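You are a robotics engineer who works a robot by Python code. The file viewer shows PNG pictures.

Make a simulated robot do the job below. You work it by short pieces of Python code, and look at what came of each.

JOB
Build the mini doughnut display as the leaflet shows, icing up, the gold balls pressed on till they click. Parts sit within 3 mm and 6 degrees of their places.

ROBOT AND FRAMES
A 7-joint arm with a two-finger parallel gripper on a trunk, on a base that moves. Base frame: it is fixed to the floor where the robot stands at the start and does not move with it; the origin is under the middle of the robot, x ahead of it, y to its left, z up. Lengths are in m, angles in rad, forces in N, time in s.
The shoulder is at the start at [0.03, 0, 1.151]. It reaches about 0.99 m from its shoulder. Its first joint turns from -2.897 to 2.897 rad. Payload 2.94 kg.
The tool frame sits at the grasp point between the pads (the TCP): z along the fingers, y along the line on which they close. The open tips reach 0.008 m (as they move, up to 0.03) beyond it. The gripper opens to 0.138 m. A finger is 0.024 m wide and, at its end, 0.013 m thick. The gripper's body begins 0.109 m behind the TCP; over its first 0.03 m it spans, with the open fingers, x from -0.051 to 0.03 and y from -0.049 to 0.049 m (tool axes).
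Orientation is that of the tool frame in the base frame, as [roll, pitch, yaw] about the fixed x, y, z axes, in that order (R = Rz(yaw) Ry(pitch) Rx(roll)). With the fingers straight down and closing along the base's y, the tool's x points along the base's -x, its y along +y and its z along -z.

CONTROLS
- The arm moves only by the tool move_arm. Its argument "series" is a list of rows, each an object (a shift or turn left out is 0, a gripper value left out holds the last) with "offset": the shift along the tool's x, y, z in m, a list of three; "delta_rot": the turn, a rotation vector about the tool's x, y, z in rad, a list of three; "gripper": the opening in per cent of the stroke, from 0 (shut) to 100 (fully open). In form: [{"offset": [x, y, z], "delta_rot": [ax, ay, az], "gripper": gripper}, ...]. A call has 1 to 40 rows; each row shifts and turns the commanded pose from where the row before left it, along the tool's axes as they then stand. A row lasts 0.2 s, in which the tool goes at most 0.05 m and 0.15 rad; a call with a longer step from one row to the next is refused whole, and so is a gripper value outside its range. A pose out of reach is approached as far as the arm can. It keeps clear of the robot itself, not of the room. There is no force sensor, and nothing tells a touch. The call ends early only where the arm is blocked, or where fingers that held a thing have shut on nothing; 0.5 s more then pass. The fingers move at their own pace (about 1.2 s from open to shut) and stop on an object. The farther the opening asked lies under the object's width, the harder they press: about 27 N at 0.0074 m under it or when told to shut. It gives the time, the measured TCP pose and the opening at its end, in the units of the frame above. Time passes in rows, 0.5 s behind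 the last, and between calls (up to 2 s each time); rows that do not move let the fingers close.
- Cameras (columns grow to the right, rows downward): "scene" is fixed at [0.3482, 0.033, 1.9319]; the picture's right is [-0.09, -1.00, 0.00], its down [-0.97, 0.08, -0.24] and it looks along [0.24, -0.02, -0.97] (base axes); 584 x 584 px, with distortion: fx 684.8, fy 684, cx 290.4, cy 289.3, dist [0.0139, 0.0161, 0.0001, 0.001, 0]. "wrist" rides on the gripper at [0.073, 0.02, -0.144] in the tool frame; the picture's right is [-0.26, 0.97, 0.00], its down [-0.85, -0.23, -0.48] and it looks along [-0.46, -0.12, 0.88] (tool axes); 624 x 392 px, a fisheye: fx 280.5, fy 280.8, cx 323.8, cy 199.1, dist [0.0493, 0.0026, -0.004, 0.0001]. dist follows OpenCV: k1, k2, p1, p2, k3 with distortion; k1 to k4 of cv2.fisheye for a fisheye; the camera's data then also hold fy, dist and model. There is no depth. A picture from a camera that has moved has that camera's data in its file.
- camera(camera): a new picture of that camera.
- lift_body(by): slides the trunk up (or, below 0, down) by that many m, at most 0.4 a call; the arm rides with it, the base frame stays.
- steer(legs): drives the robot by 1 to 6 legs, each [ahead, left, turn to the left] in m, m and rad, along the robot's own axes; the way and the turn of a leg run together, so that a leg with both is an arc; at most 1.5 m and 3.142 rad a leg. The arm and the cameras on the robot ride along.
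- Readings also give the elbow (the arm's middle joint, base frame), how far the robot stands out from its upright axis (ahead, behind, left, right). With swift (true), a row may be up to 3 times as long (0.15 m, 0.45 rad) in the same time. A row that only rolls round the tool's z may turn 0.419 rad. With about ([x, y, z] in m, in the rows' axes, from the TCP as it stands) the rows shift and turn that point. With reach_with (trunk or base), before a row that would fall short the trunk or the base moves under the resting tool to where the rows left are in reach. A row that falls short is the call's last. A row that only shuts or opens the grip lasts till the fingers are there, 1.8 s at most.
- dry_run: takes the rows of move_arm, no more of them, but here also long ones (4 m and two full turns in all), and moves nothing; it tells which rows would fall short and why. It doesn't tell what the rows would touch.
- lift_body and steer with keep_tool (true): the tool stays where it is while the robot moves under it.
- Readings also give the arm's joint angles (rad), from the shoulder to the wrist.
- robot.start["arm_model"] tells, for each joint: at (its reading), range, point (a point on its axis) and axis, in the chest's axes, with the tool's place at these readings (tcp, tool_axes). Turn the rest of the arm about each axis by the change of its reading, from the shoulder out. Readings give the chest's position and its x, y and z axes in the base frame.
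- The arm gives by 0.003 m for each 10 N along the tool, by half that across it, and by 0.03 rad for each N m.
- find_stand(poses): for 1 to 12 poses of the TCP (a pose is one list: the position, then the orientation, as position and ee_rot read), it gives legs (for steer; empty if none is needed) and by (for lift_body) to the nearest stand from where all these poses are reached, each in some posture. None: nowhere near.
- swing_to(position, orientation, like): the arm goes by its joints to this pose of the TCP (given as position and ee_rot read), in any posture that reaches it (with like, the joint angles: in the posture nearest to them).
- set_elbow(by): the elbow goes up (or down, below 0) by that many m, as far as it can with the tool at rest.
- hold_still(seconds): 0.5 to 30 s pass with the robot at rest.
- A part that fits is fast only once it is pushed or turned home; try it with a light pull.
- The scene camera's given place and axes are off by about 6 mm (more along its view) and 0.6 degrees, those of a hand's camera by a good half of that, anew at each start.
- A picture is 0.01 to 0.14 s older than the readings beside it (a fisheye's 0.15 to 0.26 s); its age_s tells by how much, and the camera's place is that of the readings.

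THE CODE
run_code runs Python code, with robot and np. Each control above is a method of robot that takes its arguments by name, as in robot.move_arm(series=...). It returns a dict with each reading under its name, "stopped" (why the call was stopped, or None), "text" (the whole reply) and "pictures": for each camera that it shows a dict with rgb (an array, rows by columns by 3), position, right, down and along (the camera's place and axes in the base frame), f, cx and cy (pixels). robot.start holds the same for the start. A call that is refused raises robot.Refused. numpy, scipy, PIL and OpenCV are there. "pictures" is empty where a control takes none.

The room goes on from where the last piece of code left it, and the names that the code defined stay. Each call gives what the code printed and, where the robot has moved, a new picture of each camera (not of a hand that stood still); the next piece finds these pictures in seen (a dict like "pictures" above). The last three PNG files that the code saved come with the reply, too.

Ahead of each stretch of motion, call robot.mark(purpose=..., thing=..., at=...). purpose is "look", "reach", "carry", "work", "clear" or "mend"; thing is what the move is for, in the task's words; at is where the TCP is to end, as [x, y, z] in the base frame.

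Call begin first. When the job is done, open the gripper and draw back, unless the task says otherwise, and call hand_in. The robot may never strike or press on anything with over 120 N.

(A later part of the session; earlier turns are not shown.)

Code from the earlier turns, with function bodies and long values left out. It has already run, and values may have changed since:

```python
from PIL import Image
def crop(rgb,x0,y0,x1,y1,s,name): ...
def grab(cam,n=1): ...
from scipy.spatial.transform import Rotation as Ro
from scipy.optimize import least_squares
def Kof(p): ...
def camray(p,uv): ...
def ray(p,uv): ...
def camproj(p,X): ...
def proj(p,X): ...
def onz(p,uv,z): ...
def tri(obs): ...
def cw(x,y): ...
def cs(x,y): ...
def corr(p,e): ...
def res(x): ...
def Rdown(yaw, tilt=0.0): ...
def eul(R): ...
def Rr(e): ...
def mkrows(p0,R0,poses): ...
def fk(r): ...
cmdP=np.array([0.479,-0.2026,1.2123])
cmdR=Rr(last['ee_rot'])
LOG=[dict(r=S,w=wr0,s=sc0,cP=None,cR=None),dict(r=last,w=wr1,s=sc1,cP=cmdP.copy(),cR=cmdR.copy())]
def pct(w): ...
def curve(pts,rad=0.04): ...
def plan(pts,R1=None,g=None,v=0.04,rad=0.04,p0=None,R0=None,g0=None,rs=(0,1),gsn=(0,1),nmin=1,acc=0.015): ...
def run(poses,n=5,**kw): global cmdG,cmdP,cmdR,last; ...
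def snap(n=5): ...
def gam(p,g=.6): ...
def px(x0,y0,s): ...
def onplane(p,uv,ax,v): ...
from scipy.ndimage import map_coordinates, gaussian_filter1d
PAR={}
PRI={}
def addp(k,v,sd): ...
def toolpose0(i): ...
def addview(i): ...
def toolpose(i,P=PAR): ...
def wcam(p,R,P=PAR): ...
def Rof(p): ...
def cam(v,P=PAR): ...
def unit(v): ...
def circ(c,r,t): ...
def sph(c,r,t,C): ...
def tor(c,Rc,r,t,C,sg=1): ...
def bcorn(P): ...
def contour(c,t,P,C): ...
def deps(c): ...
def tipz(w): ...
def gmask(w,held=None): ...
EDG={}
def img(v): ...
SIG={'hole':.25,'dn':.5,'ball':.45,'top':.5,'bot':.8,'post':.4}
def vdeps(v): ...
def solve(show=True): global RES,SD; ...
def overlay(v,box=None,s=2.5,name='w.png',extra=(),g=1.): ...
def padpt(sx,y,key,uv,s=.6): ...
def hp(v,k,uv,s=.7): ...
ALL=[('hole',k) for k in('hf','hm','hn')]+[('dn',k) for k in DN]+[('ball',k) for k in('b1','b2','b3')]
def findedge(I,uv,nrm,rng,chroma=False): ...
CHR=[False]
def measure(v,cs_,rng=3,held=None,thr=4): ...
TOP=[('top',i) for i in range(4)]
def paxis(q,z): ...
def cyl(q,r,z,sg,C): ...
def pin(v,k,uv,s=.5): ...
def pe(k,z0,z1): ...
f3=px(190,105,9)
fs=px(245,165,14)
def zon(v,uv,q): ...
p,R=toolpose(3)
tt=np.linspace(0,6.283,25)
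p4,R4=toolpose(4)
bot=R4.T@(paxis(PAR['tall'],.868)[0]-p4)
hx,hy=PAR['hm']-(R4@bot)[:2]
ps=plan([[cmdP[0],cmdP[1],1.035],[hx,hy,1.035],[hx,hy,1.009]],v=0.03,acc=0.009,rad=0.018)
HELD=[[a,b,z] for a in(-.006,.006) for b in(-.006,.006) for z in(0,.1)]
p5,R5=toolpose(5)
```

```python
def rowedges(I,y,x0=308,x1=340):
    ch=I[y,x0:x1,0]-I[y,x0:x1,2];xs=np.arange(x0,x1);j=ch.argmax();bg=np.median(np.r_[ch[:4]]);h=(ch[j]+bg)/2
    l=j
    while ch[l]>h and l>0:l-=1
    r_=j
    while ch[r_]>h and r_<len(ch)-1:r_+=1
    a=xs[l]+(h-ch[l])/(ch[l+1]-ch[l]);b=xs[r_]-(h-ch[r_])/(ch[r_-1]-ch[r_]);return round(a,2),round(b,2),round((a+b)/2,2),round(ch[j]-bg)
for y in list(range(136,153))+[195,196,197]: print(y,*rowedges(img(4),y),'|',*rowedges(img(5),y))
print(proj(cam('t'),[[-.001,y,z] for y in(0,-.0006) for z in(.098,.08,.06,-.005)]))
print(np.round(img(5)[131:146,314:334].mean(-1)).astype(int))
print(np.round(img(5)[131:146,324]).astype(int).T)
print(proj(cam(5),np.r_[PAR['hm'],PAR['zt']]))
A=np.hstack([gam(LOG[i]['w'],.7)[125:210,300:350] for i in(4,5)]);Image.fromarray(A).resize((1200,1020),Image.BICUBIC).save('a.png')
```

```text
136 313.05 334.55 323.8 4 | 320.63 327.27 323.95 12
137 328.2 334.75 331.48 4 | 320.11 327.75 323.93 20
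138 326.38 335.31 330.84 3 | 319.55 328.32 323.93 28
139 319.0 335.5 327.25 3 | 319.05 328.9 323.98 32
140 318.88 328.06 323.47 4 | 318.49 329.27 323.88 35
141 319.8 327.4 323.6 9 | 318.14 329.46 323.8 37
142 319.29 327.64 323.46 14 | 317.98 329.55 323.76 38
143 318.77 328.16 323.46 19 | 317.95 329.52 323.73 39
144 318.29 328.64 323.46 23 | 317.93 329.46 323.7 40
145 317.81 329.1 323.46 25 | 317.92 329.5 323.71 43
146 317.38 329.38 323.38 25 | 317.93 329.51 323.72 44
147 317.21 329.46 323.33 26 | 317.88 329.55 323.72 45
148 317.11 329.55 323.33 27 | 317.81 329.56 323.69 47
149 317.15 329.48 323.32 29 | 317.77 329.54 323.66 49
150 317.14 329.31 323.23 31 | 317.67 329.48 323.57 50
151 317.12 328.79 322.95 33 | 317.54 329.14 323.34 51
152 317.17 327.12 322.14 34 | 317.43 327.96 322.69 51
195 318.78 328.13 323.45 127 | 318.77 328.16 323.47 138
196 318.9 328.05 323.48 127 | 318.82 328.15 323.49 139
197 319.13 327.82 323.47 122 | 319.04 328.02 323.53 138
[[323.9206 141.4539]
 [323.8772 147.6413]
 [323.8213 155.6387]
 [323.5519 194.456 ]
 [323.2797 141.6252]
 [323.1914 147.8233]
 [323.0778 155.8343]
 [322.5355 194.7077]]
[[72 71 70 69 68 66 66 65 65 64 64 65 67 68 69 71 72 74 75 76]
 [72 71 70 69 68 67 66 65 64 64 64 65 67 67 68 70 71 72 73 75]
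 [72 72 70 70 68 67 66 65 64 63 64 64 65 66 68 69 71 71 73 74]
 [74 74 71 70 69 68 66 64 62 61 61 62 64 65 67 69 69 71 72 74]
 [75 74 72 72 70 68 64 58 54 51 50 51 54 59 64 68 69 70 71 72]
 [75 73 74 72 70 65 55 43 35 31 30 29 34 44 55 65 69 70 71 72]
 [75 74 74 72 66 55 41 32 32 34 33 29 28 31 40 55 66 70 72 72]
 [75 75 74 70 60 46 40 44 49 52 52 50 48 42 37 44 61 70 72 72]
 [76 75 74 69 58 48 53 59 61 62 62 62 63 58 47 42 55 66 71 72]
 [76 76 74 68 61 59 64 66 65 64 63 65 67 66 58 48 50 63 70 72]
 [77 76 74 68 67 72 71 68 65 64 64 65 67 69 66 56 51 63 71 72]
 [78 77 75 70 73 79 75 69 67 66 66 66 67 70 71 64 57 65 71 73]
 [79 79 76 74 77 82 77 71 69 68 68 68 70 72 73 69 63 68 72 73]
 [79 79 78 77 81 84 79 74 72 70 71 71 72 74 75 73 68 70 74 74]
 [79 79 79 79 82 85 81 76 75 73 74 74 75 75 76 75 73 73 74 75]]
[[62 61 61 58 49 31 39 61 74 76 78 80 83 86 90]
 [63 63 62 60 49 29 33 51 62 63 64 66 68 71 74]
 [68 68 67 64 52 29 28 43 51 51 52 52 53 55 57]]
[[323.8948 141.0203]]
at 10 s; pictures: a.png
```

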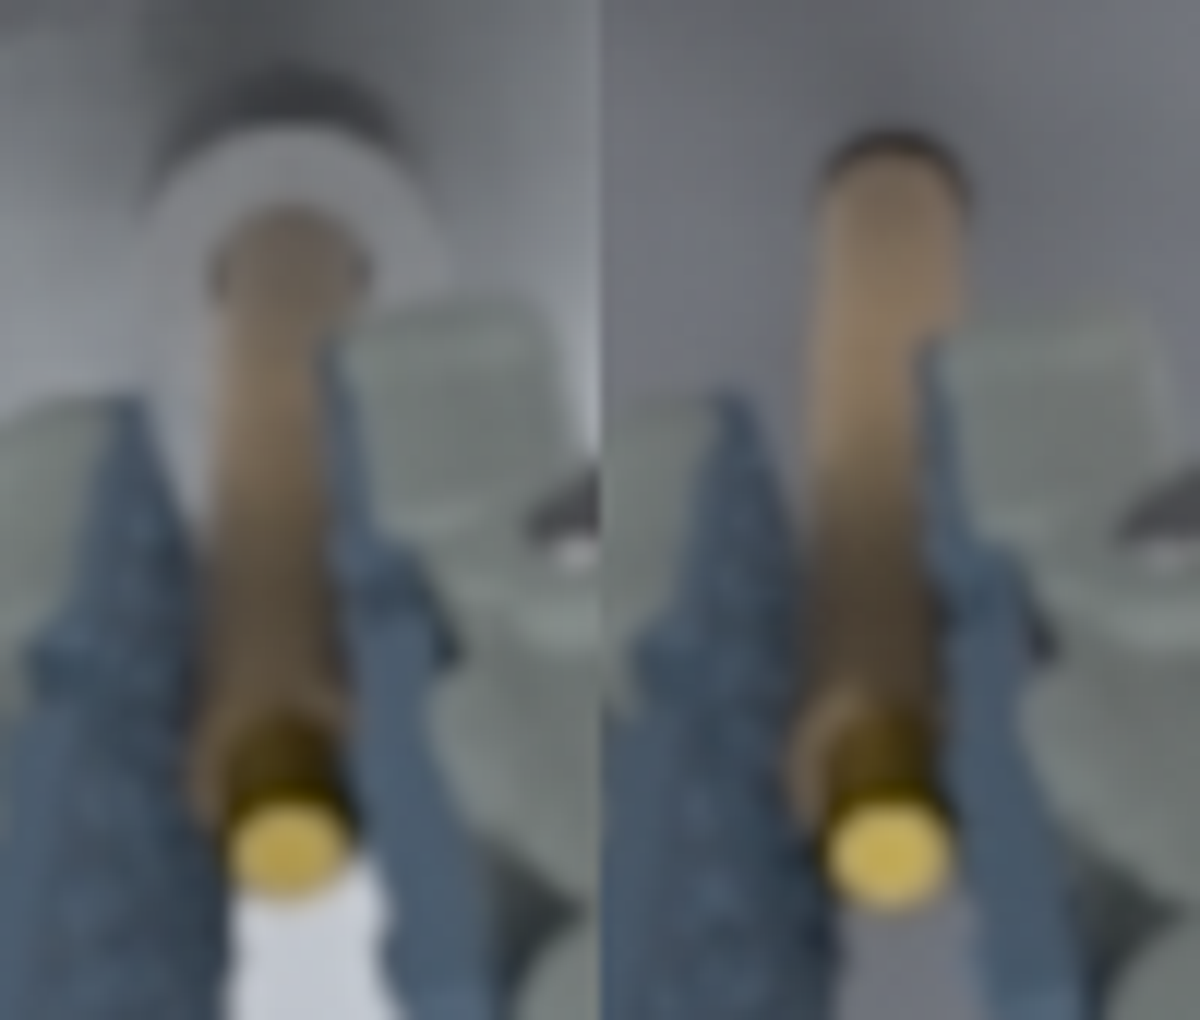

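```python
def findedge(I,uv,nrm,rng,chroma=False):
    ss=np.arange(-rng-1.5,rng+1.51,.125);tg=np.c_[-nrm[:,1],nrm[:,0]];pr=0;L=(I/255)**2.2
    for o in(-.7,0,.7):
        Q=uv[:,None]+o*tg[:,None]+ss[None,:,None]*nrm[:,None]
        pr=pr+np.stack([map_coordinates(L[...,k],[Q[...,1],Q[...,0]],order=1,mode='nearest') for k in range(3)],-1)/3
    if CHR[0]: pr=255*pr**(1/2.2);pr=100*pr/(pr.mean(-1,keepdims=True)+10); pr=pr-pr.mean(-1,keepdims=True)
    else:
        m=pr.mean((1,2),keepdims=True)+1e-4;pr=pr*255/2.2*m**(1/2.2-1)
        if chroma: pr=pr-pr.mean(-1,keepdims=True)
    g=np.linalg.norm(gaussian_filter1d(pr,5,axis=1,order=1),axis=-1)*8
    j=12+np.argmax(g[:,12:-12],1);ok=(j>12)&(j<len(ss)-13)
    return ss[j],g[np.arange(len(j)),j]*ok
_contour=contour;_deps=deps
def contour(c,t,P,C):
    if c[0]=='stop': return circ(np.r_[P['s'+c[1]],P['st'][0]],P['st'][1],t)
    if c[0]=='sbot': return circ(np.r_[P['s'+c[1]],P['zm'][0]],P['st'][1],t)
    return _contour(c,t,P,C)
def deps(c): return ['s'+c[1],'st','zm'] if c[0] in('stop','sbot') else _deps(c)
SIG['stop']=.35;SIG['sbot']=.5
addp('st',[.883,.0107],[.005,.002])
for k in('tall','med','short'): addp('s'+k,PAR[k][:2],.005)
def marc(v,k,t,rng=1.2,thr=3):
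    c=cam(v);uv=proj(c,contour(k,t,PAR,c['position']));d=unit(proj(c,contour(k,t+1e-4,PAR,c['position']))-uv);n=np.c_[d[:,1],-d[:,0]]
    s,g=findedge(img(v),uv,n,rng);ok=g>thr;EDG.pop((v,k),None)
    if ok.sum()>2:EDG[(v,k)]=(t[ok],(uv+n*s[:,None])[ok],n[ok])
for it in range(2):
    for v in('s',0,1,2,3,4,5):
        old=[k for vv,k in EDG if vv==v and k[0] not in('stop','sbot')];measure(v,old,2,held=HELD if v==5 else None)
    for v,kk in(('s','tall med short'),(1,'med short'),(2,'med'),(3,'tall med short'),(4,'tall med short')):
        for k in kk.split():
            dd=cam(v)['position'][:2]-PAR['s'+k];t=np.arctan2(dd[1],dd[0])+np.linspace(-.9,.9,9)
            marc(v,('stop',k),t);marc(v,('sbot',k),t)
    solve(['ew','zt','zm','st','hr','pr','stall','tall','smed','med','sshort','short','tallz','medz','shortz','hm'] if it else [])
p4,R4=toolpose(4);p5,R5=toolpose(5)
print('stand in tool',R4.T@(np.r_[PAR['stall'],PAR['st'][0]]-p4),'hole in tool',R5.T@(np.r_[PAR['hm'],PAR['zt']]-p5))
```

```text
rms 0.33465684970970977 it 8
rms 0.3351871483589086 it 3
ew [ 0.0012  0.0035 -0.0006 -0.0021 -0.0045  0.0068] +- [0.3 0.4 0.6 1.5 1.2 1.5]
zt [0.9058] +- [0.9]
zm [0.8649] +- [1.]
st [0.8835 0.0105] +- [1.  0.2]
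hr [0.0056] +- [0.1]
pr [0.0055] +- [0.]
stall [0.7209 0.0385] +- [0.6 0.4]
tall [0.7218 0.0385 0.0088 0.0049] +- [ 0.8  0.4 16.5  3.8]
smed [ 0.7531 -0.0672] +- [0.6 0.5]
med [ 0.7531 -0.0672 -0.0016  0.0079] +- [0.6 0.4 8.7 6.9]
sshort [ 0.737  -0.0143] +- [0.6 0.4]
short [ 0.7374 -0.0145 -0.0007  0.0052] +- [ 0.6  0.4 15.8  9.6]
tallz [0.9665] +- [2.5]
medz [0.9481] +- [1.1]
shortz [0.9261] +- [1.5]
hm [0.5665 0.0114] +- [0.4 0.4]
stand in tool [-0.0014 -0.0003  0.0821] hole in tool [-0.0022 -0.0004  0.1031]
at 10 s; pictures: none, as the robot has not moved
```

```python
rr=robot.camera(camera='wrist'); print({k:v for k,v in rr.items() if k!='pictures'}, rr['pictures']['wrist']['position'], LOG[5]['w']['position'])
snap(); addview(6); PAR['v6']=PAR['v5'].copy()
measure(6,ALL+TOP,2,held=HELD); solve(['v5','v6'])
for i in(5,6):
    p,R=toolpose(i);print(R.T@(np.r_[PAR['hm'],PAR['zt']]-p))
for i in range(2,7): print(i,(toolpose(i)[0]-LOG[i]['cP'])*1e3,(toolpose(i)[0]-fk(LOG[i]['r'])[0])*1e3,Ro.from_matrix(toolpose(i)[1]@LOG[i]['cR'].T).as_rotvec()*1e3)
print(np.round(img(6)[131:146,314:334].mean(-1)).astype(int))
```

```text
{'stopped': None, 'text': 'taken', 'taken': ''} [0.4898 0.0097 1.1517] [0.4898 0.0097 1.1517]
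# 6 t 10.2 cmd [0.5652 0.0117 1.009 ] w 0.0101 q [-0.188, 0.405, -0.255, 1.847, 0.127, 0.908, -0.108] chest [0.0896, -0.1272, 1.1524]
  mm: read [-0.4981 -0.8954 -0.9   ] cam [ 0.057  -0.6946 -1.4175] fk [-0.5328 -0.8235 -0.243 ]
  mrad: read [-0.5693 -0.1648  3.5927] cam [0.7268 1.565  3.2198]
rms 0.33253246276243853 it 2
v5 [-0.0005  0.0002  0.0009  0.0007  0.0003  0.0002] +- [0.3 0.3 0.3 0.9 0.9 0.7]
v6 [-0.0005  0.0002  0.0009  0.0007  0.0003  0.0002] +- [0.3 0.3 0.3 0.9 0.9 0.7]
[-0.0022 -0.0004  0.1032]
[-0.0022 -0.0004  0.1032]
2 [ 0.5536 -0.5609 -2.8586] [-0.0348 -0.6164 -2.0726] [0.4596 1.4861 3.1122]
3 [ 1.674  -0.1912  1.0011] [ 0.0939 -0.1033  0.3076] [-1.1289  2.2425  3.5189]
4 [ 0.5997 -0.4184 -1.0468] [ 0.6153 -0.4257 -1.3213] [1.1371 0.5    3.9714]
5 [-0.6507 -0.6493 -0.273 ] [-0.1179  0.1742 -0.03  ] [0.742 1.028 3.559]
6 [-0.6507 -0.659  -0.2596] [-0.1179  0.1645 -0.0166] [0.7525 1.0466 3.5649]
[[72 71 70 69 68 67 66 65 65 65 65 66 67 69 70 71 72 74 75 77]
 [72 72 70 70 68 67 66 66 65 64 65 66 67 67 68 71 72 73 74 75]
 [74 72 71 71 69 68 67 66 65 64 64 65 66 67 68 70 71 71 73 74]
 [75 74 72 71 71 68 66 64 63 62 61 63 64 65 67 69 70 71 73 74]
 [76 74 73 72 71 68 64 58 53 51 51 52 54 60 65 68 70 71 72 73]
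 [76 75 74 73 71 65 56 44 35 31 31 30 34 44 56 65 69 71 72 73]
 [76 74 74 72 67 55 40 33 33 35 34 30 29 31 41 56 67 71 72 73]
 [76 76 75 71 61 46 40 44 50 53 52 51 48 42 37 45 61 70 72 73]
 [77 76 74 70 58 49 54 60 62 63 62 63 63 59 47 43 55 67 72 73]
 [77 77 74 68 62 61 65 66 66 65 64 65 67 67 59 49 51 65 71 72]
 [78 77 75 68 68 72 72 68 66 65 65 66 67 70 67 57 52 64 71 73]
 [79 78 76 71 74 80 76 71 67 66 67 66 69 72 71 65 57 66 73 74]
 [80 79 78 75 78 83 78 73 70 69 68 68 70 73 74 70 64 69 73 75]
 [80 79 79 78 82 85 80 74 73 72 71 72 73 75 75 73 69 72 74 74]
 [81 80 80 80 83 85 81 77 75 74 75 74 76 76 77 75 74 74 75 75]]
at 10 s; pictures: none, as the robot has not moved
```

```python
for k in [k for k in EDG if k[0]==6]: del EDG[k]
def locate(i,cs_,held=None,rng=2.5):
    # pose of one view against the fixed map
    if 'v%d'%i not in PAR: addview(i)
    for it in range(2):
        measure(i,cs_,rng if it==0 else 1.5,held=held)
        E={k:e for (v,k),e in EDG.items() if v==i}
        def F(x):
            P=dict(PAR);P['v%d'%i]=x;C=cam(i,P);r=[x/PRI['v%d'%i][1]]
            for k,(t,uv,n) in E.items():
                e=((proj(C,contour(k,t,P,C['position']))-uv)*n).sum(1)
                if k[0] in('dn','ball','hole'): e=e-.75*e.mean()
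                e=e/SIG[k[0]]; r.append(np.sign(e)*np.sqrt(2*np.log1p(e*e/2)))
            return np.concatenate(r)
        o=least_squares(F,PAR['v%d'%i],x_scale=1e-3);PAR['v%d'%i]=o.x
    p,R=toolpose(i);print('view',i,'n',len(E),'rms',round(float(np.std(o.fun)),2),'pose-cmd mm',(p-LOG[i]['cP'])*1e3,'mrad',Ro.from_matrix(R@LOG[i]['cR'].T).as_rotvec()*1e3);return p,R
tgt=cmdP+[0.0002,-0.0002,-0.007]
robot.mark(purpose='carry',thing='tall post',at=list(tgt))
r=run(plan([tgt],v=.004,acc=.006))
i=len(LOG)-1;p,R=locate(i,ALL+TOP,HELD);print(R.T@(np.r_[PAR['hm'],PAR['zt']]-p))
def strip(ii,box=(300,125,350,210),s=11,name='a.png',g=.7):
    A=np.hstack([gam(LOG[i]['w'],g)[box[1]:box[3],box[0]:box[2]] for i in ii]);Image.fromarray(A).resize((int(A.shape[1]*s),int(A.shape[0]*s)),Image.BICUBIC).save(name)
strip([5,i])
```

```text
# 7 t 11.0 cmd [0.5654 0.0115 1.002 ] w 0.0101 q [-0.183, 0.417, -0.253, 1.848, 0.133, 0.894, -0.113] chest [0.0895, -0.1272, 1.1524]
  mm: read [ 1.9019 -0.4954 -0.5   ] cam [ 1.435  -0.3437 -1.2299] fk [ 1.0888 -0.9919  1.0126]
  mrad: read [0.5693 0.1648 3.5927] cam [3.3405 3.1041 2.8827]
view 7 n 12 rms 0.25 pose-cmd mm [ 0.733  -0.7019 -0.7892] mrad [2.065  1.8457 3.0556]
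[-0.0008  0.0002  0.0957]
at 11 s; pictures: scene, wrist, a.png
```

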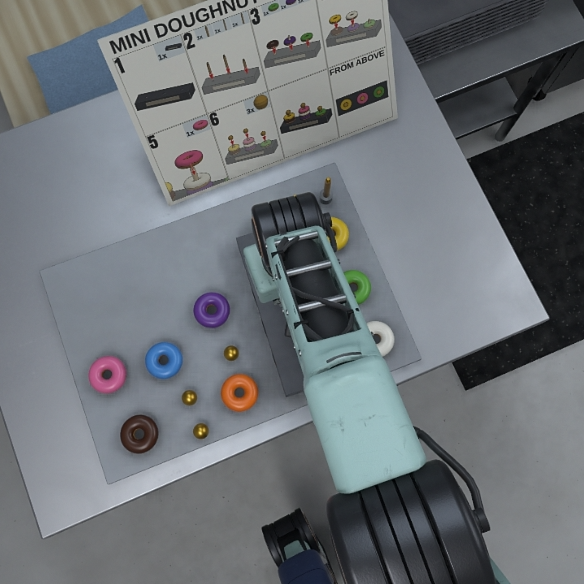

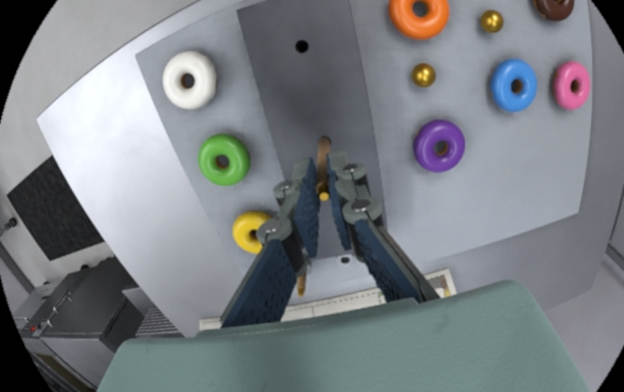

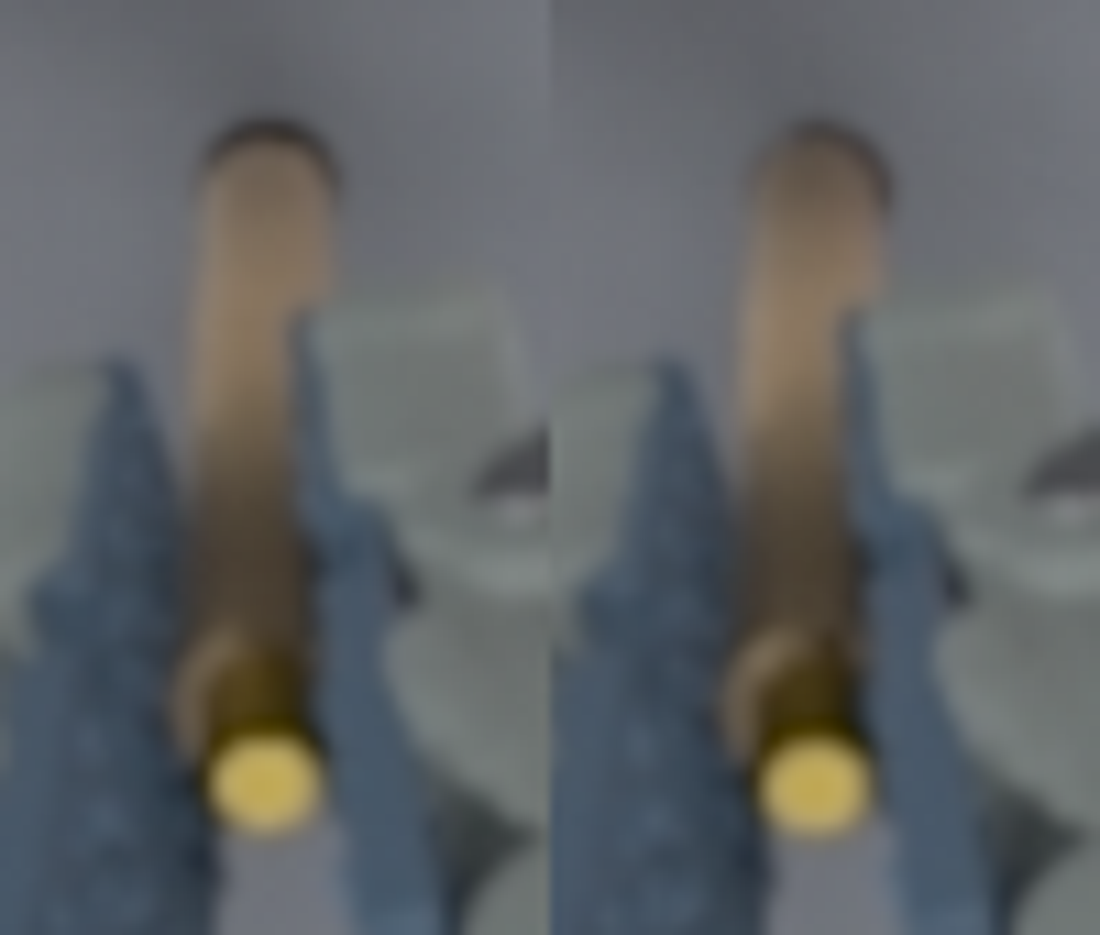

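```python
tgt=cmdP+[-0.0004,0.0002,-0.012]
robot.mark(purpose='carry',thing='tall post',at=list(tgt))
r=run(plan([tgt+[0,0,.0115],tgt],v=.005,acc=.006,rad=.0003))
i=len(LOG)-1;p,R=locate(i,ALL+TOP,HELD);print(R.T@(np.r_[PAR['hm'],PAR['zt']]-p))
def pinpx(i,y0=170,y1=215):
    I=img(i)[y0:y1,310:338];ch=(I[...,0]+I[...,1])/2-I[...,2]*.5;m=np.clip(ch-ch.max()*.6,0,ch.max()*.15);yy,xx=np.mgrid[y0:y1,310:338];return np.array([(m*xx).sum(),(m*yy).sum()])/m.sum()
print([pinpx(j) for j in(4,5,7,i)])
strip([7,i])
```

```text
# 8 t 11.9 cmd [0.565  0.0117 0.99  ] w 0.0101 q [-0.183, 0.436, -0.248, 1.859, 0.138, 0.864, -0.115] chest [0.0895, -0.1272, 1.1524]
  mm: read [1.2019 0.7046 0.3   ] cam [ 1.6003  0.3845 -0.6977] fk [1.0946 0.523  0.9556]
  mrad: read [-0.5693 -0.1648  3.5927] cam [1.7029 2.6462 3.7312]
view 8 n 10 rms 0.27 pose-cmd mm [ 1.4635 -0.0679  0.2791] mrad [0.9143 1.2174 3.2058]
[-0.0002 -0.0004  0.0848]
[array([324.8656, 203.1392]), array([323.6013, 195.8371]), array([323.616 , 196.1111]), array([323.8183, 196.7824])]
at 12 s; pictures: scene, wrist, a.png
```

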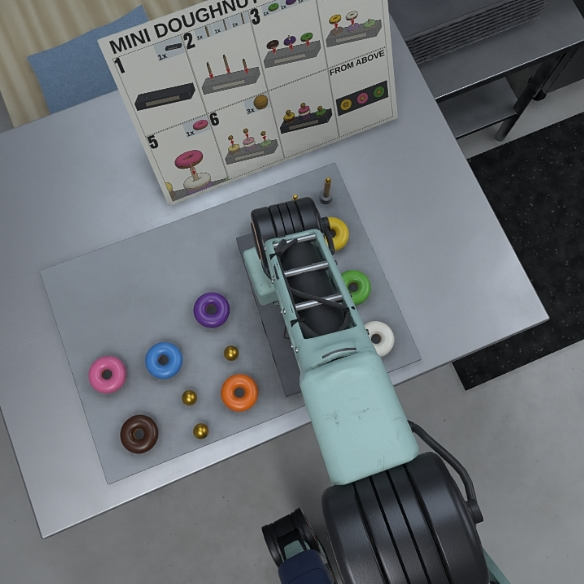

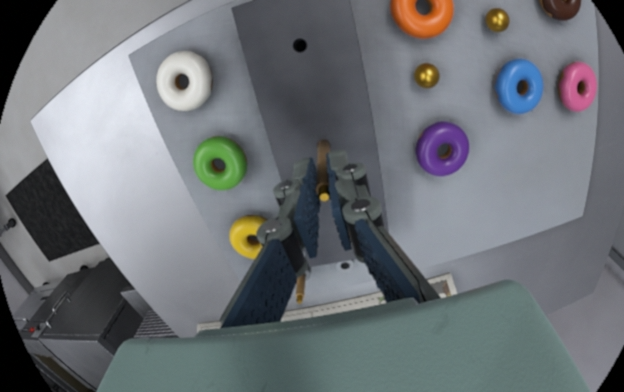

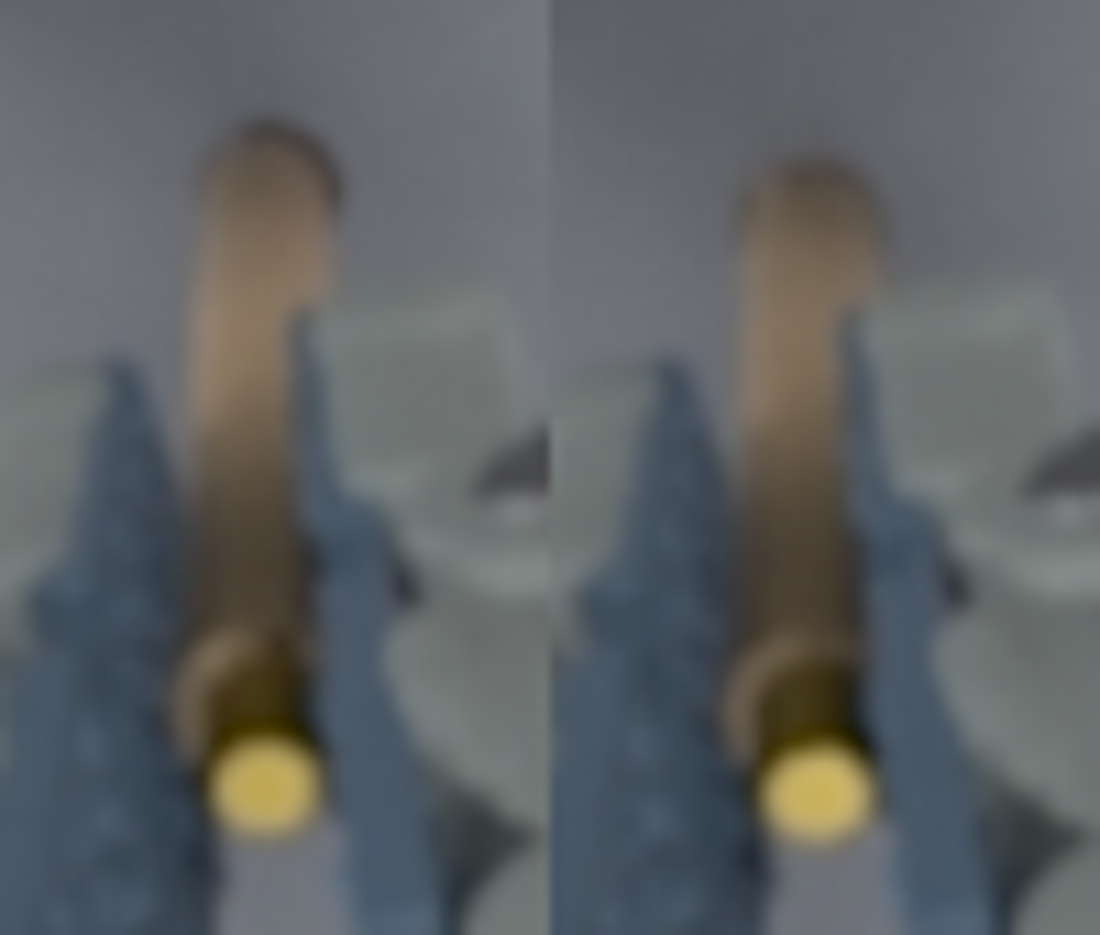

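```python
tgt=cmdP+[-0.0009,-0.0003,-0.016]
robot.mark(purpose='work',thing='tall post',at=list(tgt))
r=run(plan([tgt+[0,0,.012],tgt],v=.005,acc=.006,rad=.001))
i=len(LOG)-1;PRI.pop('v%d'%i,None);p,R=locate(i,ALL+TOP,HELD);print(R.T@(np.r_[PAR['hm'],PAR['zt']]-p))
print([pinpx(j) for j in(5,7,8,i)])
strip([8,i])
```

```text
# 9 t 13.1 cmd [0.5641 0.0114 0.974 ] w 0.0101 q [-0.176, 0.452, -0.243, 1.871, 0.147, 0.831, -0.122] chest [0.0883, -0.1284, 1.1495]
  mm: read [ 2.5019 -0.3954  5.9   ] cam [ 2.2068 -0.5629  5.0392] fk [ 1.8843 -0.8748  3.7506]
  mrad: read [ 3.7472 -7.2453  1.599 ] cam [ 5.8439 -4.3481  3.1469]
view 9 n 10 rms 0.3 pose-cmd mm [1.9003 0.0038 6.3183] mrad [ 5.2003 -5.519   2.9066]
[-0.0001 -0.0005  0.0748]
[array([323.6013, 195.8371]), array([323.616 , 196.1111]), array([323.8183, 196.7824]), array([323.8726, 197.711 ])]
at 13 s; pictures: scene, wrist, a.png
```

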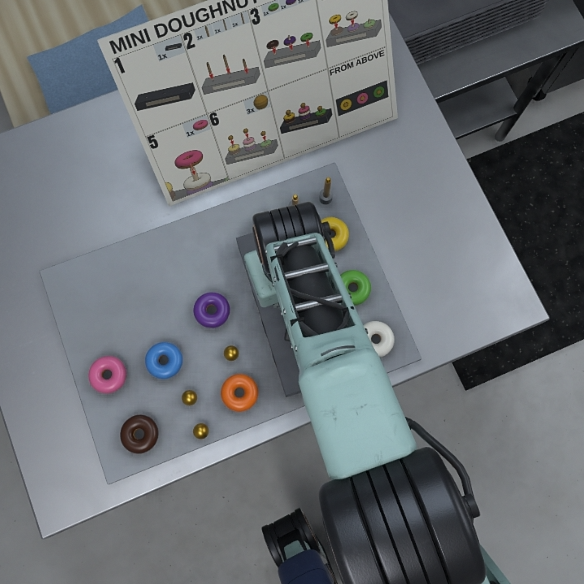

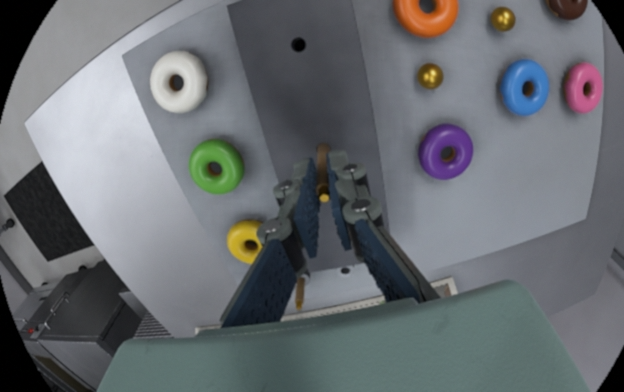

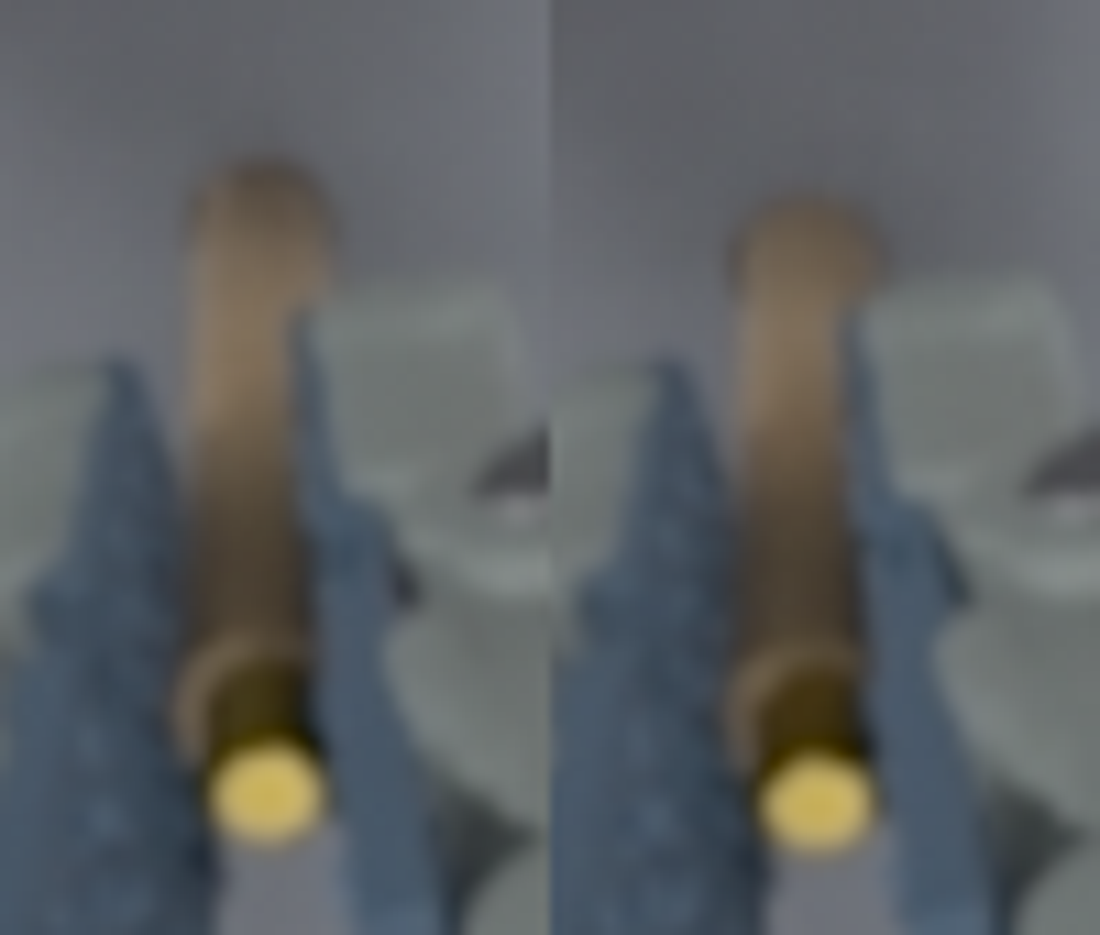

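```python
tgt=np.array([0.5650,0.0113,0.9825])
robot.mark(purpose='work',thing='tall post',at=list(tgt))
r=run(plan([tgt],v=.005,acc=.006))
i=len(LOG)-1;p,R=locate(i,ALL+TOP,HELD);print(R.T@(np.r_[PAR['hm'],PAR['zt']]-p))
print([pinpx(j) for j in(5,7,8,9,i)])
strip([9,i])
```

```text
# 10 t 13.9 cmd [0.565  0.0113 0.9825] w 0.0101 q [-0.178, 0.449, -0.244, 1.868, 0.141, 0.841, -0.119] chest [0.0899, -0.1283, 1.1522]
  mm: read [ 0.8  0.4 -2.3] cam [ 0.325  -0.4626 -1.8249] fk [ 1.6032 -1.2954 -0.4479]
  mrad: read [0.5694 0.1642 1.5927] cam [2.2663 0.3681 4.7349]
view 10 n 10 rms 0.31 pose-cmd mm [ 0.9564 -0.033  -3.3073] mrad [ 1.8212 -0.1688  3.1893]
[-0.0006 -0.0002  0.0737]
[array([323.6013, 195.8371]), array([323.616 , 196.1111]), array([323.8183, 196.7824]), array([323.8726, 197.711 ]), array([323.5702, 198.6858])]
at 14 s; pictures: scene, wrist, a.png
```

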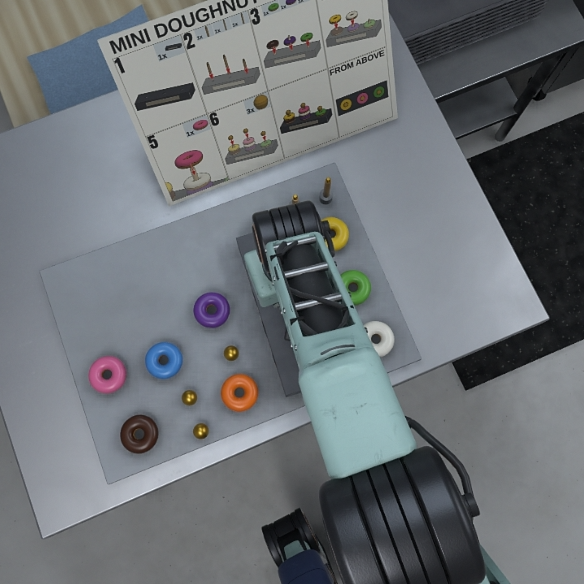

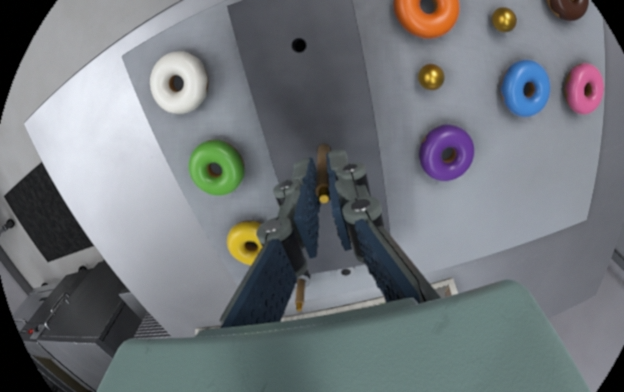

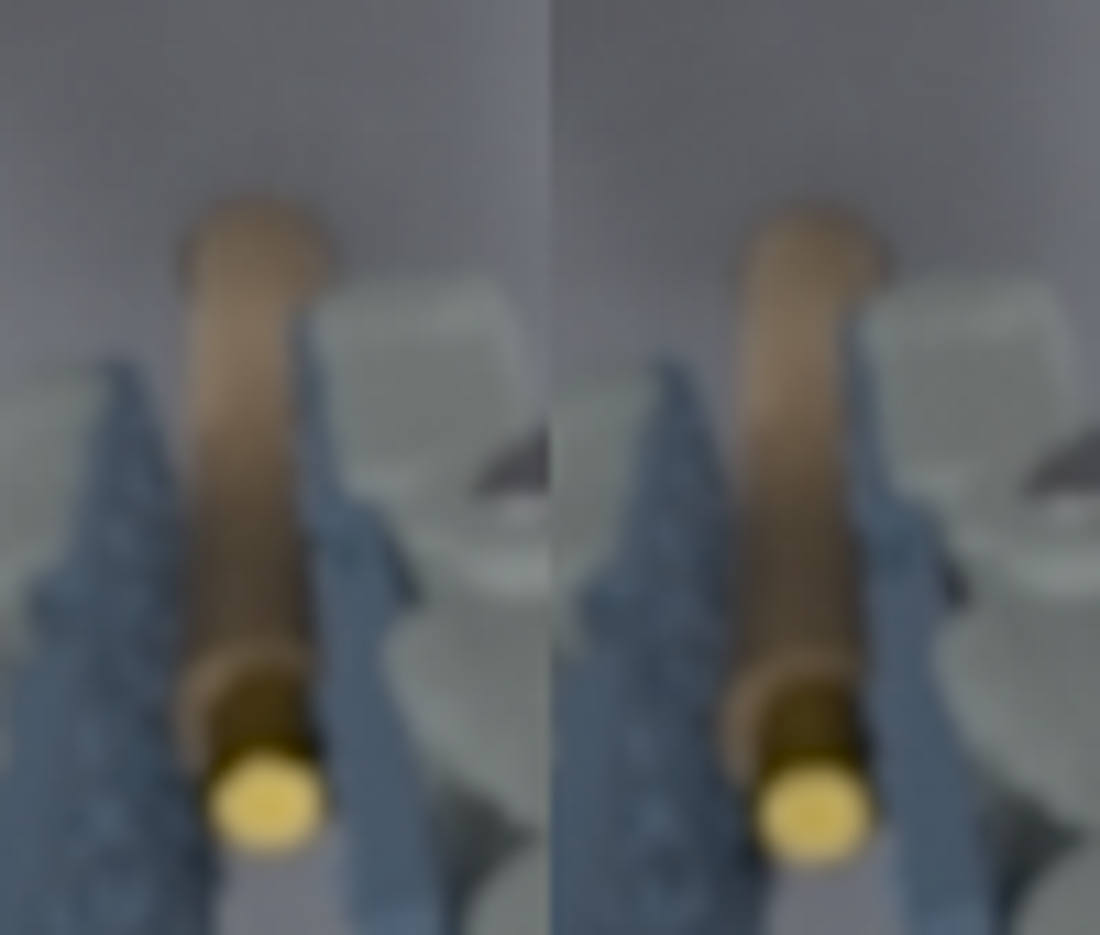

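```python
robot.mark(purpose='clear',thing='tall post',at=[cmdP[0],cmdP[1],0.9825])
r=run([(cmdP,cmdR,pct(.032))],n=0)
mx,my=PAR['smed']+[-0.0002,0.0002]
robot.mark(purpose='reach',thing='medium post',at=[mx,my,0.9445])
ps=plan([[cmdP[0],cmdP[1],1.045],[mx,my,1.005],[mx,my,0.9445]],v=0.035,acc=0.009,rad=0.02)
print(np.array([p[0] for p in ps]))
r=run(ps)
ALL.remove(('hole','hm'))
i=len(LOG)-1;p,R=locate(i,ALL+TOP[:2]);print(R.T@(np.r_[PAR['smed'],PAR['st'][0]]-p))
overlay(i,(260,20,460,230),5,'a.png',g=.7,extra=[circ(np.r_[PAR['s'+k],z],.0105,tt) for k in('tall','med','short') for z in(.866,.8835)]+[paxis(PAR['med'],[.941,.948])])
```

```text
t 14.7 cmd [0.565  0.0113 0.9825] read-cmd [1.4 0.1 0.4] w 0.0316
[[ 0.565   0.0113  0.9885]
 [ 0.565   0.0113  1.0029]
 [ 0.565   0.0113  1.0259]
 [ 0.5847  0.0031  1.0408]
 [ 0.6147 -0.0094  1.0344]
 [ 0.6447 -0.0219  1.0281]
 [ 0.6747 -0.0344  1.0217]
 [ 0.7047 -0.0469  1.0153]
 [ 0.7347 -0.0594  1.0089]
 [ 0.753  -0.0671  0.9879]
 [ 0.7531 -0.0671  0.9649]
 [ 0.7531 -0.0671  0.9505]
 [ 0.7531 -0.0671  0.9445]]
# 11 t 17.7 cmd [ 0.7531 -0.0671  0.9445] w 0.0316 q [0.106, 0.937, -0.222, 1.105, 0.199, 1.121, -0.307] chest [0.0898, -0.1283, 1.1524]
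  mm: read [ 0.8919 -0.4818 -1.5   ] cam [-0.6083 -0.0678 -2.3415] fk [ 0.0337 -1.176  -0.2763]
  mrad: read [0.5694 0.1642 1.5927] cam [0.7541 0.5594 3.3385]
view 11 n 4 rms 0.56 pose-cmd mm [ 0.6545 -1.0048 -1.4911] mrad [0.8702 0.4479 2.4316]
[0.0002 0.0008 0.0598]
at 18 s; pictures: scene, wrist, a.png
```

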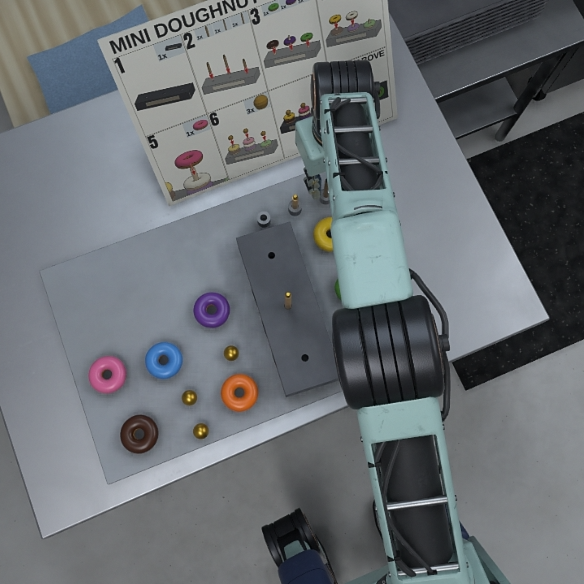

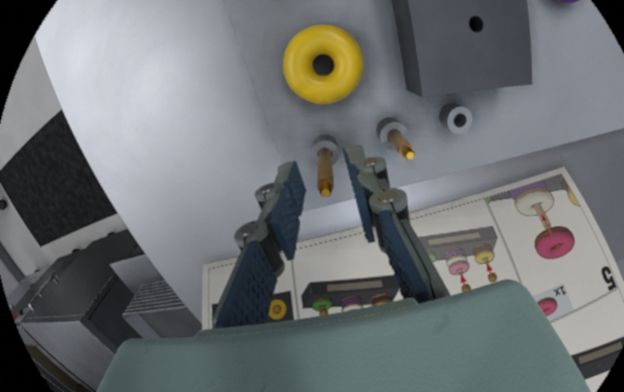

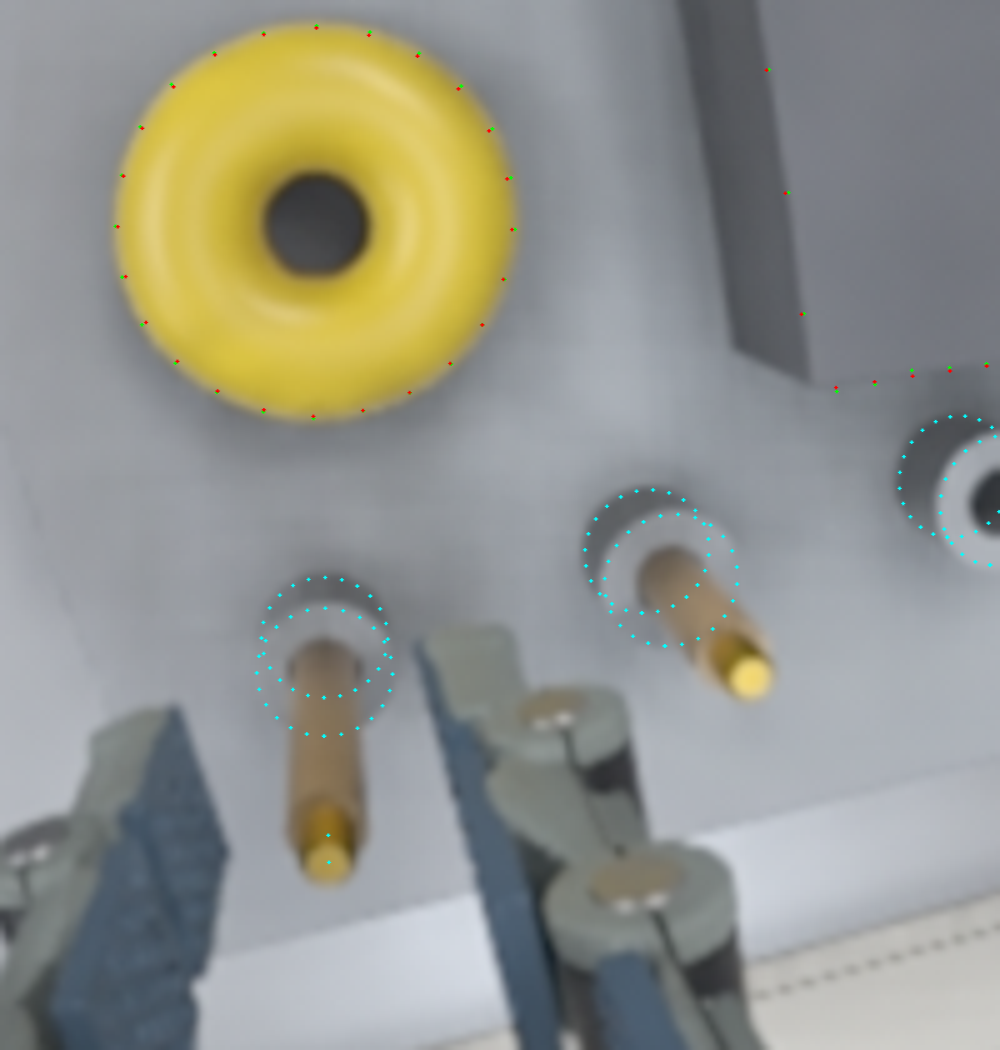

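```python
for k in('tall','med','short'):
    dd=cam(11)['position'][:2]-PAR['s'+k];t=np.arctan2(dd[1],dd[0])+np.linspace(-.9,.9,9);marc(11,('stop',k),t,1.8)
for k in [k for k in EDG if k[1][0]=='sbot']: del EDG[k]
measure(11,[('bot',1)],2.5)
for v in(9,10): PRI['v%d'%v][1][:3]=.0015
solve(['ew','zt','zm','st','hf','hn','smed','sshort','dn','bl'])
p,R=toolpose(11);print(p-cmdP,R.T@(np.r_[PAR['smed'],PAR['st'][0]]-p))
g=cmdP+cmdR@[0,0.0007,0]
robot.mark(purpose='reach',thing='medium post',at=list(g))
r=run([(g,cmdR,pct(.02)),(g,cmdR,0)])
i=len(LOG)-1;p,R=locate(i,ALL+TOP[:2]);st=R.T@(np.r_[PAR['smed'],PAR['st'][0]]-p);print('stand in tool',st,'z',p[2]);ig=i
OFF=np.array([.00065,-.0007,-.0008])
bot=np.array([st[0],0,p[2]-.870])
hx,hy=PAR['hf']-(R@bot)[:2]-OFF[:2];hz=PAR['zt'][0]+bot[2]+.004
robot.mark(purpose='carry',thing='medium post',at=[hx,hy,hz])
ps=plan([[cmdP[0],cmdP[1],1.015],[hx,hy,1.015],[hx,hy,hz]],v=0.03,acc=0.007,rad=0.018)
r=run(ps)
i=len(LOG)-1;p,R=locate(i,ALL+TOP,HELD);print('hole in tool',R.T@(np.r_[PAR['hf'],PAR['zt']]-p),'bot',bot)
strip([11,ig,i],s=9)
overlay(i,(290,120,360,210),11,'w.png',g=.7,extra=[circ(p+R@bot,.005,tt),contour(('hole','hf'),tt,PAR,None)])
```

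```text
rms 0.3262483637198229 it 2
ew [ 0.0009  0.0036 -0.0006 -0.0013 -0.0034  0.0077] +- [0.3 0.4 0.6 1.3 1.1 1.4]
zt [0.9057] +- [0.8]
zm [0.8654] +- [1.1]
st [0.8834 0.0108] +- [0.9 0.1]
hf [0.6495 0.0308] +- [0.4 0.3]
hn [ 0.4835 -0.0074] +- [0.4 0.3]
smed [ 0.7531 -0.0671] +- [0.5 0.4]
sshort [ 0.7371 -0.0142] +- [0.5 0.3]
dn [0.8778 0.0171 0.0112] +- [0.9 0.6 0.6]
bl [0.8771 0.0106] +- [0.9 0.1]
[ 0.0007 -0.0009 -0.0011] [0.0004 0.001  0.06  ]
# 12 t 18.9 cmd [ 0.7529 -0.0664  0.9445] w 0.01 q [0.105, 0.937, -0.222, 1.103, 0.199, 1.121, -0.305] chest [0.0898, -0.1283, 1.1524]
  mm: read [ 0.0854  0.3455 -1.2   ] cam [ 0.1514  0.2518 -2.664 ] fk [ 0.9506 -1.0483  0.3711]
  mrad: read [0.5694 0.1642 1.5927] cam [1.7965 2.198  1.2526]
view 12 n 4 rms 0.53 pose-cmd mm [ 0.5825 -0.3529 -2.676 ] mrad [1.0481 0.8449 1.8815]
stand in tool [ 0.0005 -0.0002  0.0584] z 0.9418240202572717
# 13 t 22.2 cmd [0.6493 0.0316 0.9815] w 0.01 q [-0.15, 0.654, -0.251, 1.522, 0.178, 0.988, -0.131] chest [0.0898, -0.1285, 1.1524]
  mm: read [-0.3063  0.4114 -0.1831] cam [ 0.8152  1.2702 -1.0691] fk [ 0.4557 -0.4158  0.2137]
  mrad: read [-2.3629  2.44    2.595 ] cam [-0.7309  1.1285  0.1481]
view 13 n 5 rms 0.39 pose-cmd mm [ 0.3244  0.3583 -2.0785] mrad [-1.798   1.4121  1.8343]
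hole in tool [ 0.0003 -0.0009  0.0737] bot [0.0005 0.     0.0718]
at 22 s; pictures: scene, wrist, a.png, w.png
```

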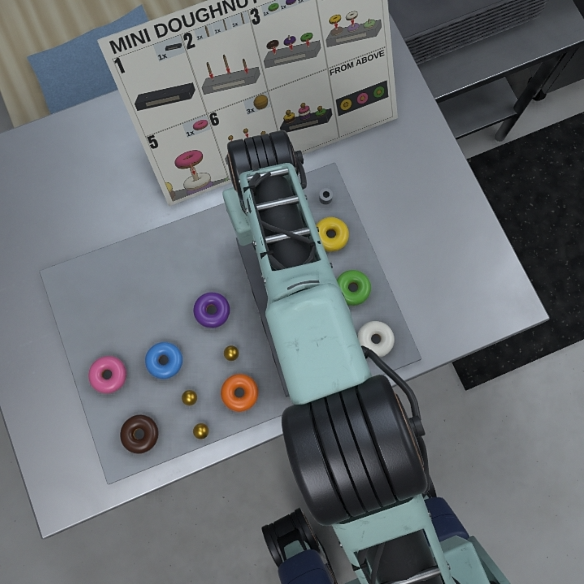

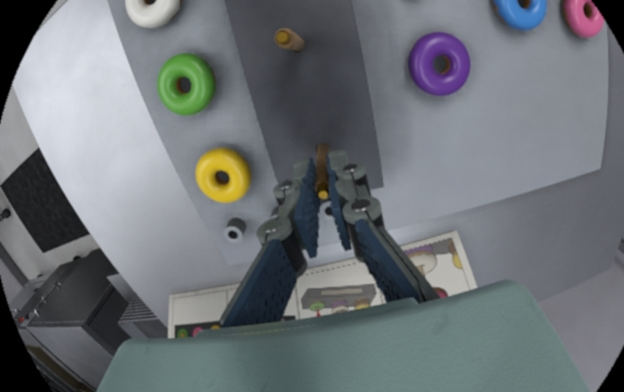

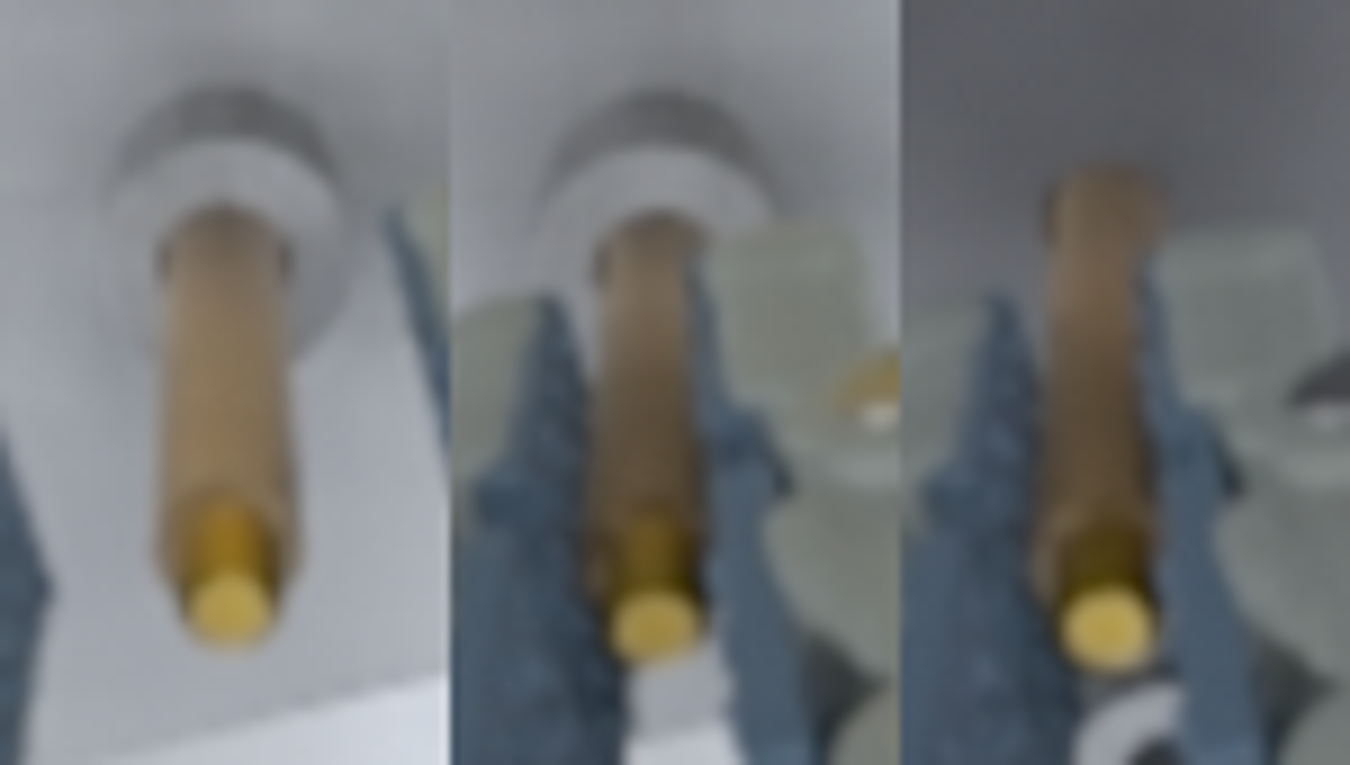

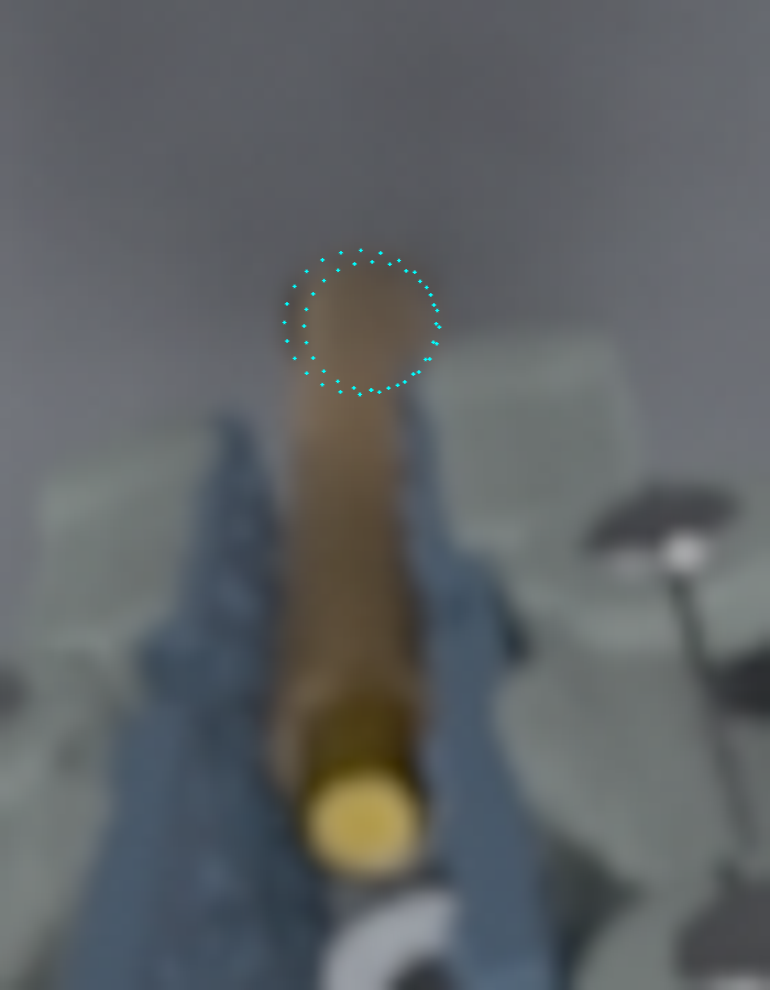

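```python
tgt=cmdP+cmdR@[-0.0002,-0.0005,0.011]
robot.mark(purpose='carry',thing='medium post',at=list(tgt))
r=run(plan([tgt+[0,0,.0095],tgt],v=.004,acc=.004,rad=.0005))
i=len(LOG)-1;p,R=locate(i,ALL+TOP,HELD);print('hole in tool',R.T@(np.r_[PAR['hf'],PAR['zt']]-p),'bot',bot)
strip([13,i])
```

```text
# 14 t 23.3 cmd [0.6496 0.0312 0.9705] w 0.01 q [-0.145, 0.668, -0.246, 1.531, 0.183, 0.963, -0.136] chest [0.0898, -0.1284, 1.1524]
  mm: read [ 0.0633  1.4366 -0.7831] cam [ 0.9751  0.1908 -2.5653] fk [ 0.6649 -0.2529  0.5119]
  mrad: read [1.5296 0.4437 4.5927] cam [ 0.7966 -0.2224  3.7857]
view 14 n 5 rms 0.33 pose-cmd mm [ 0.7402  0.9442 -0.5146] mrad [ 0.7127 -0.0487  4.1166]
hole in tool [ 0.0013 -0.001   0.0643] bot [0.0005 0.     0.0718]
at 23 s; pictures: scene, wrist, a.png
```

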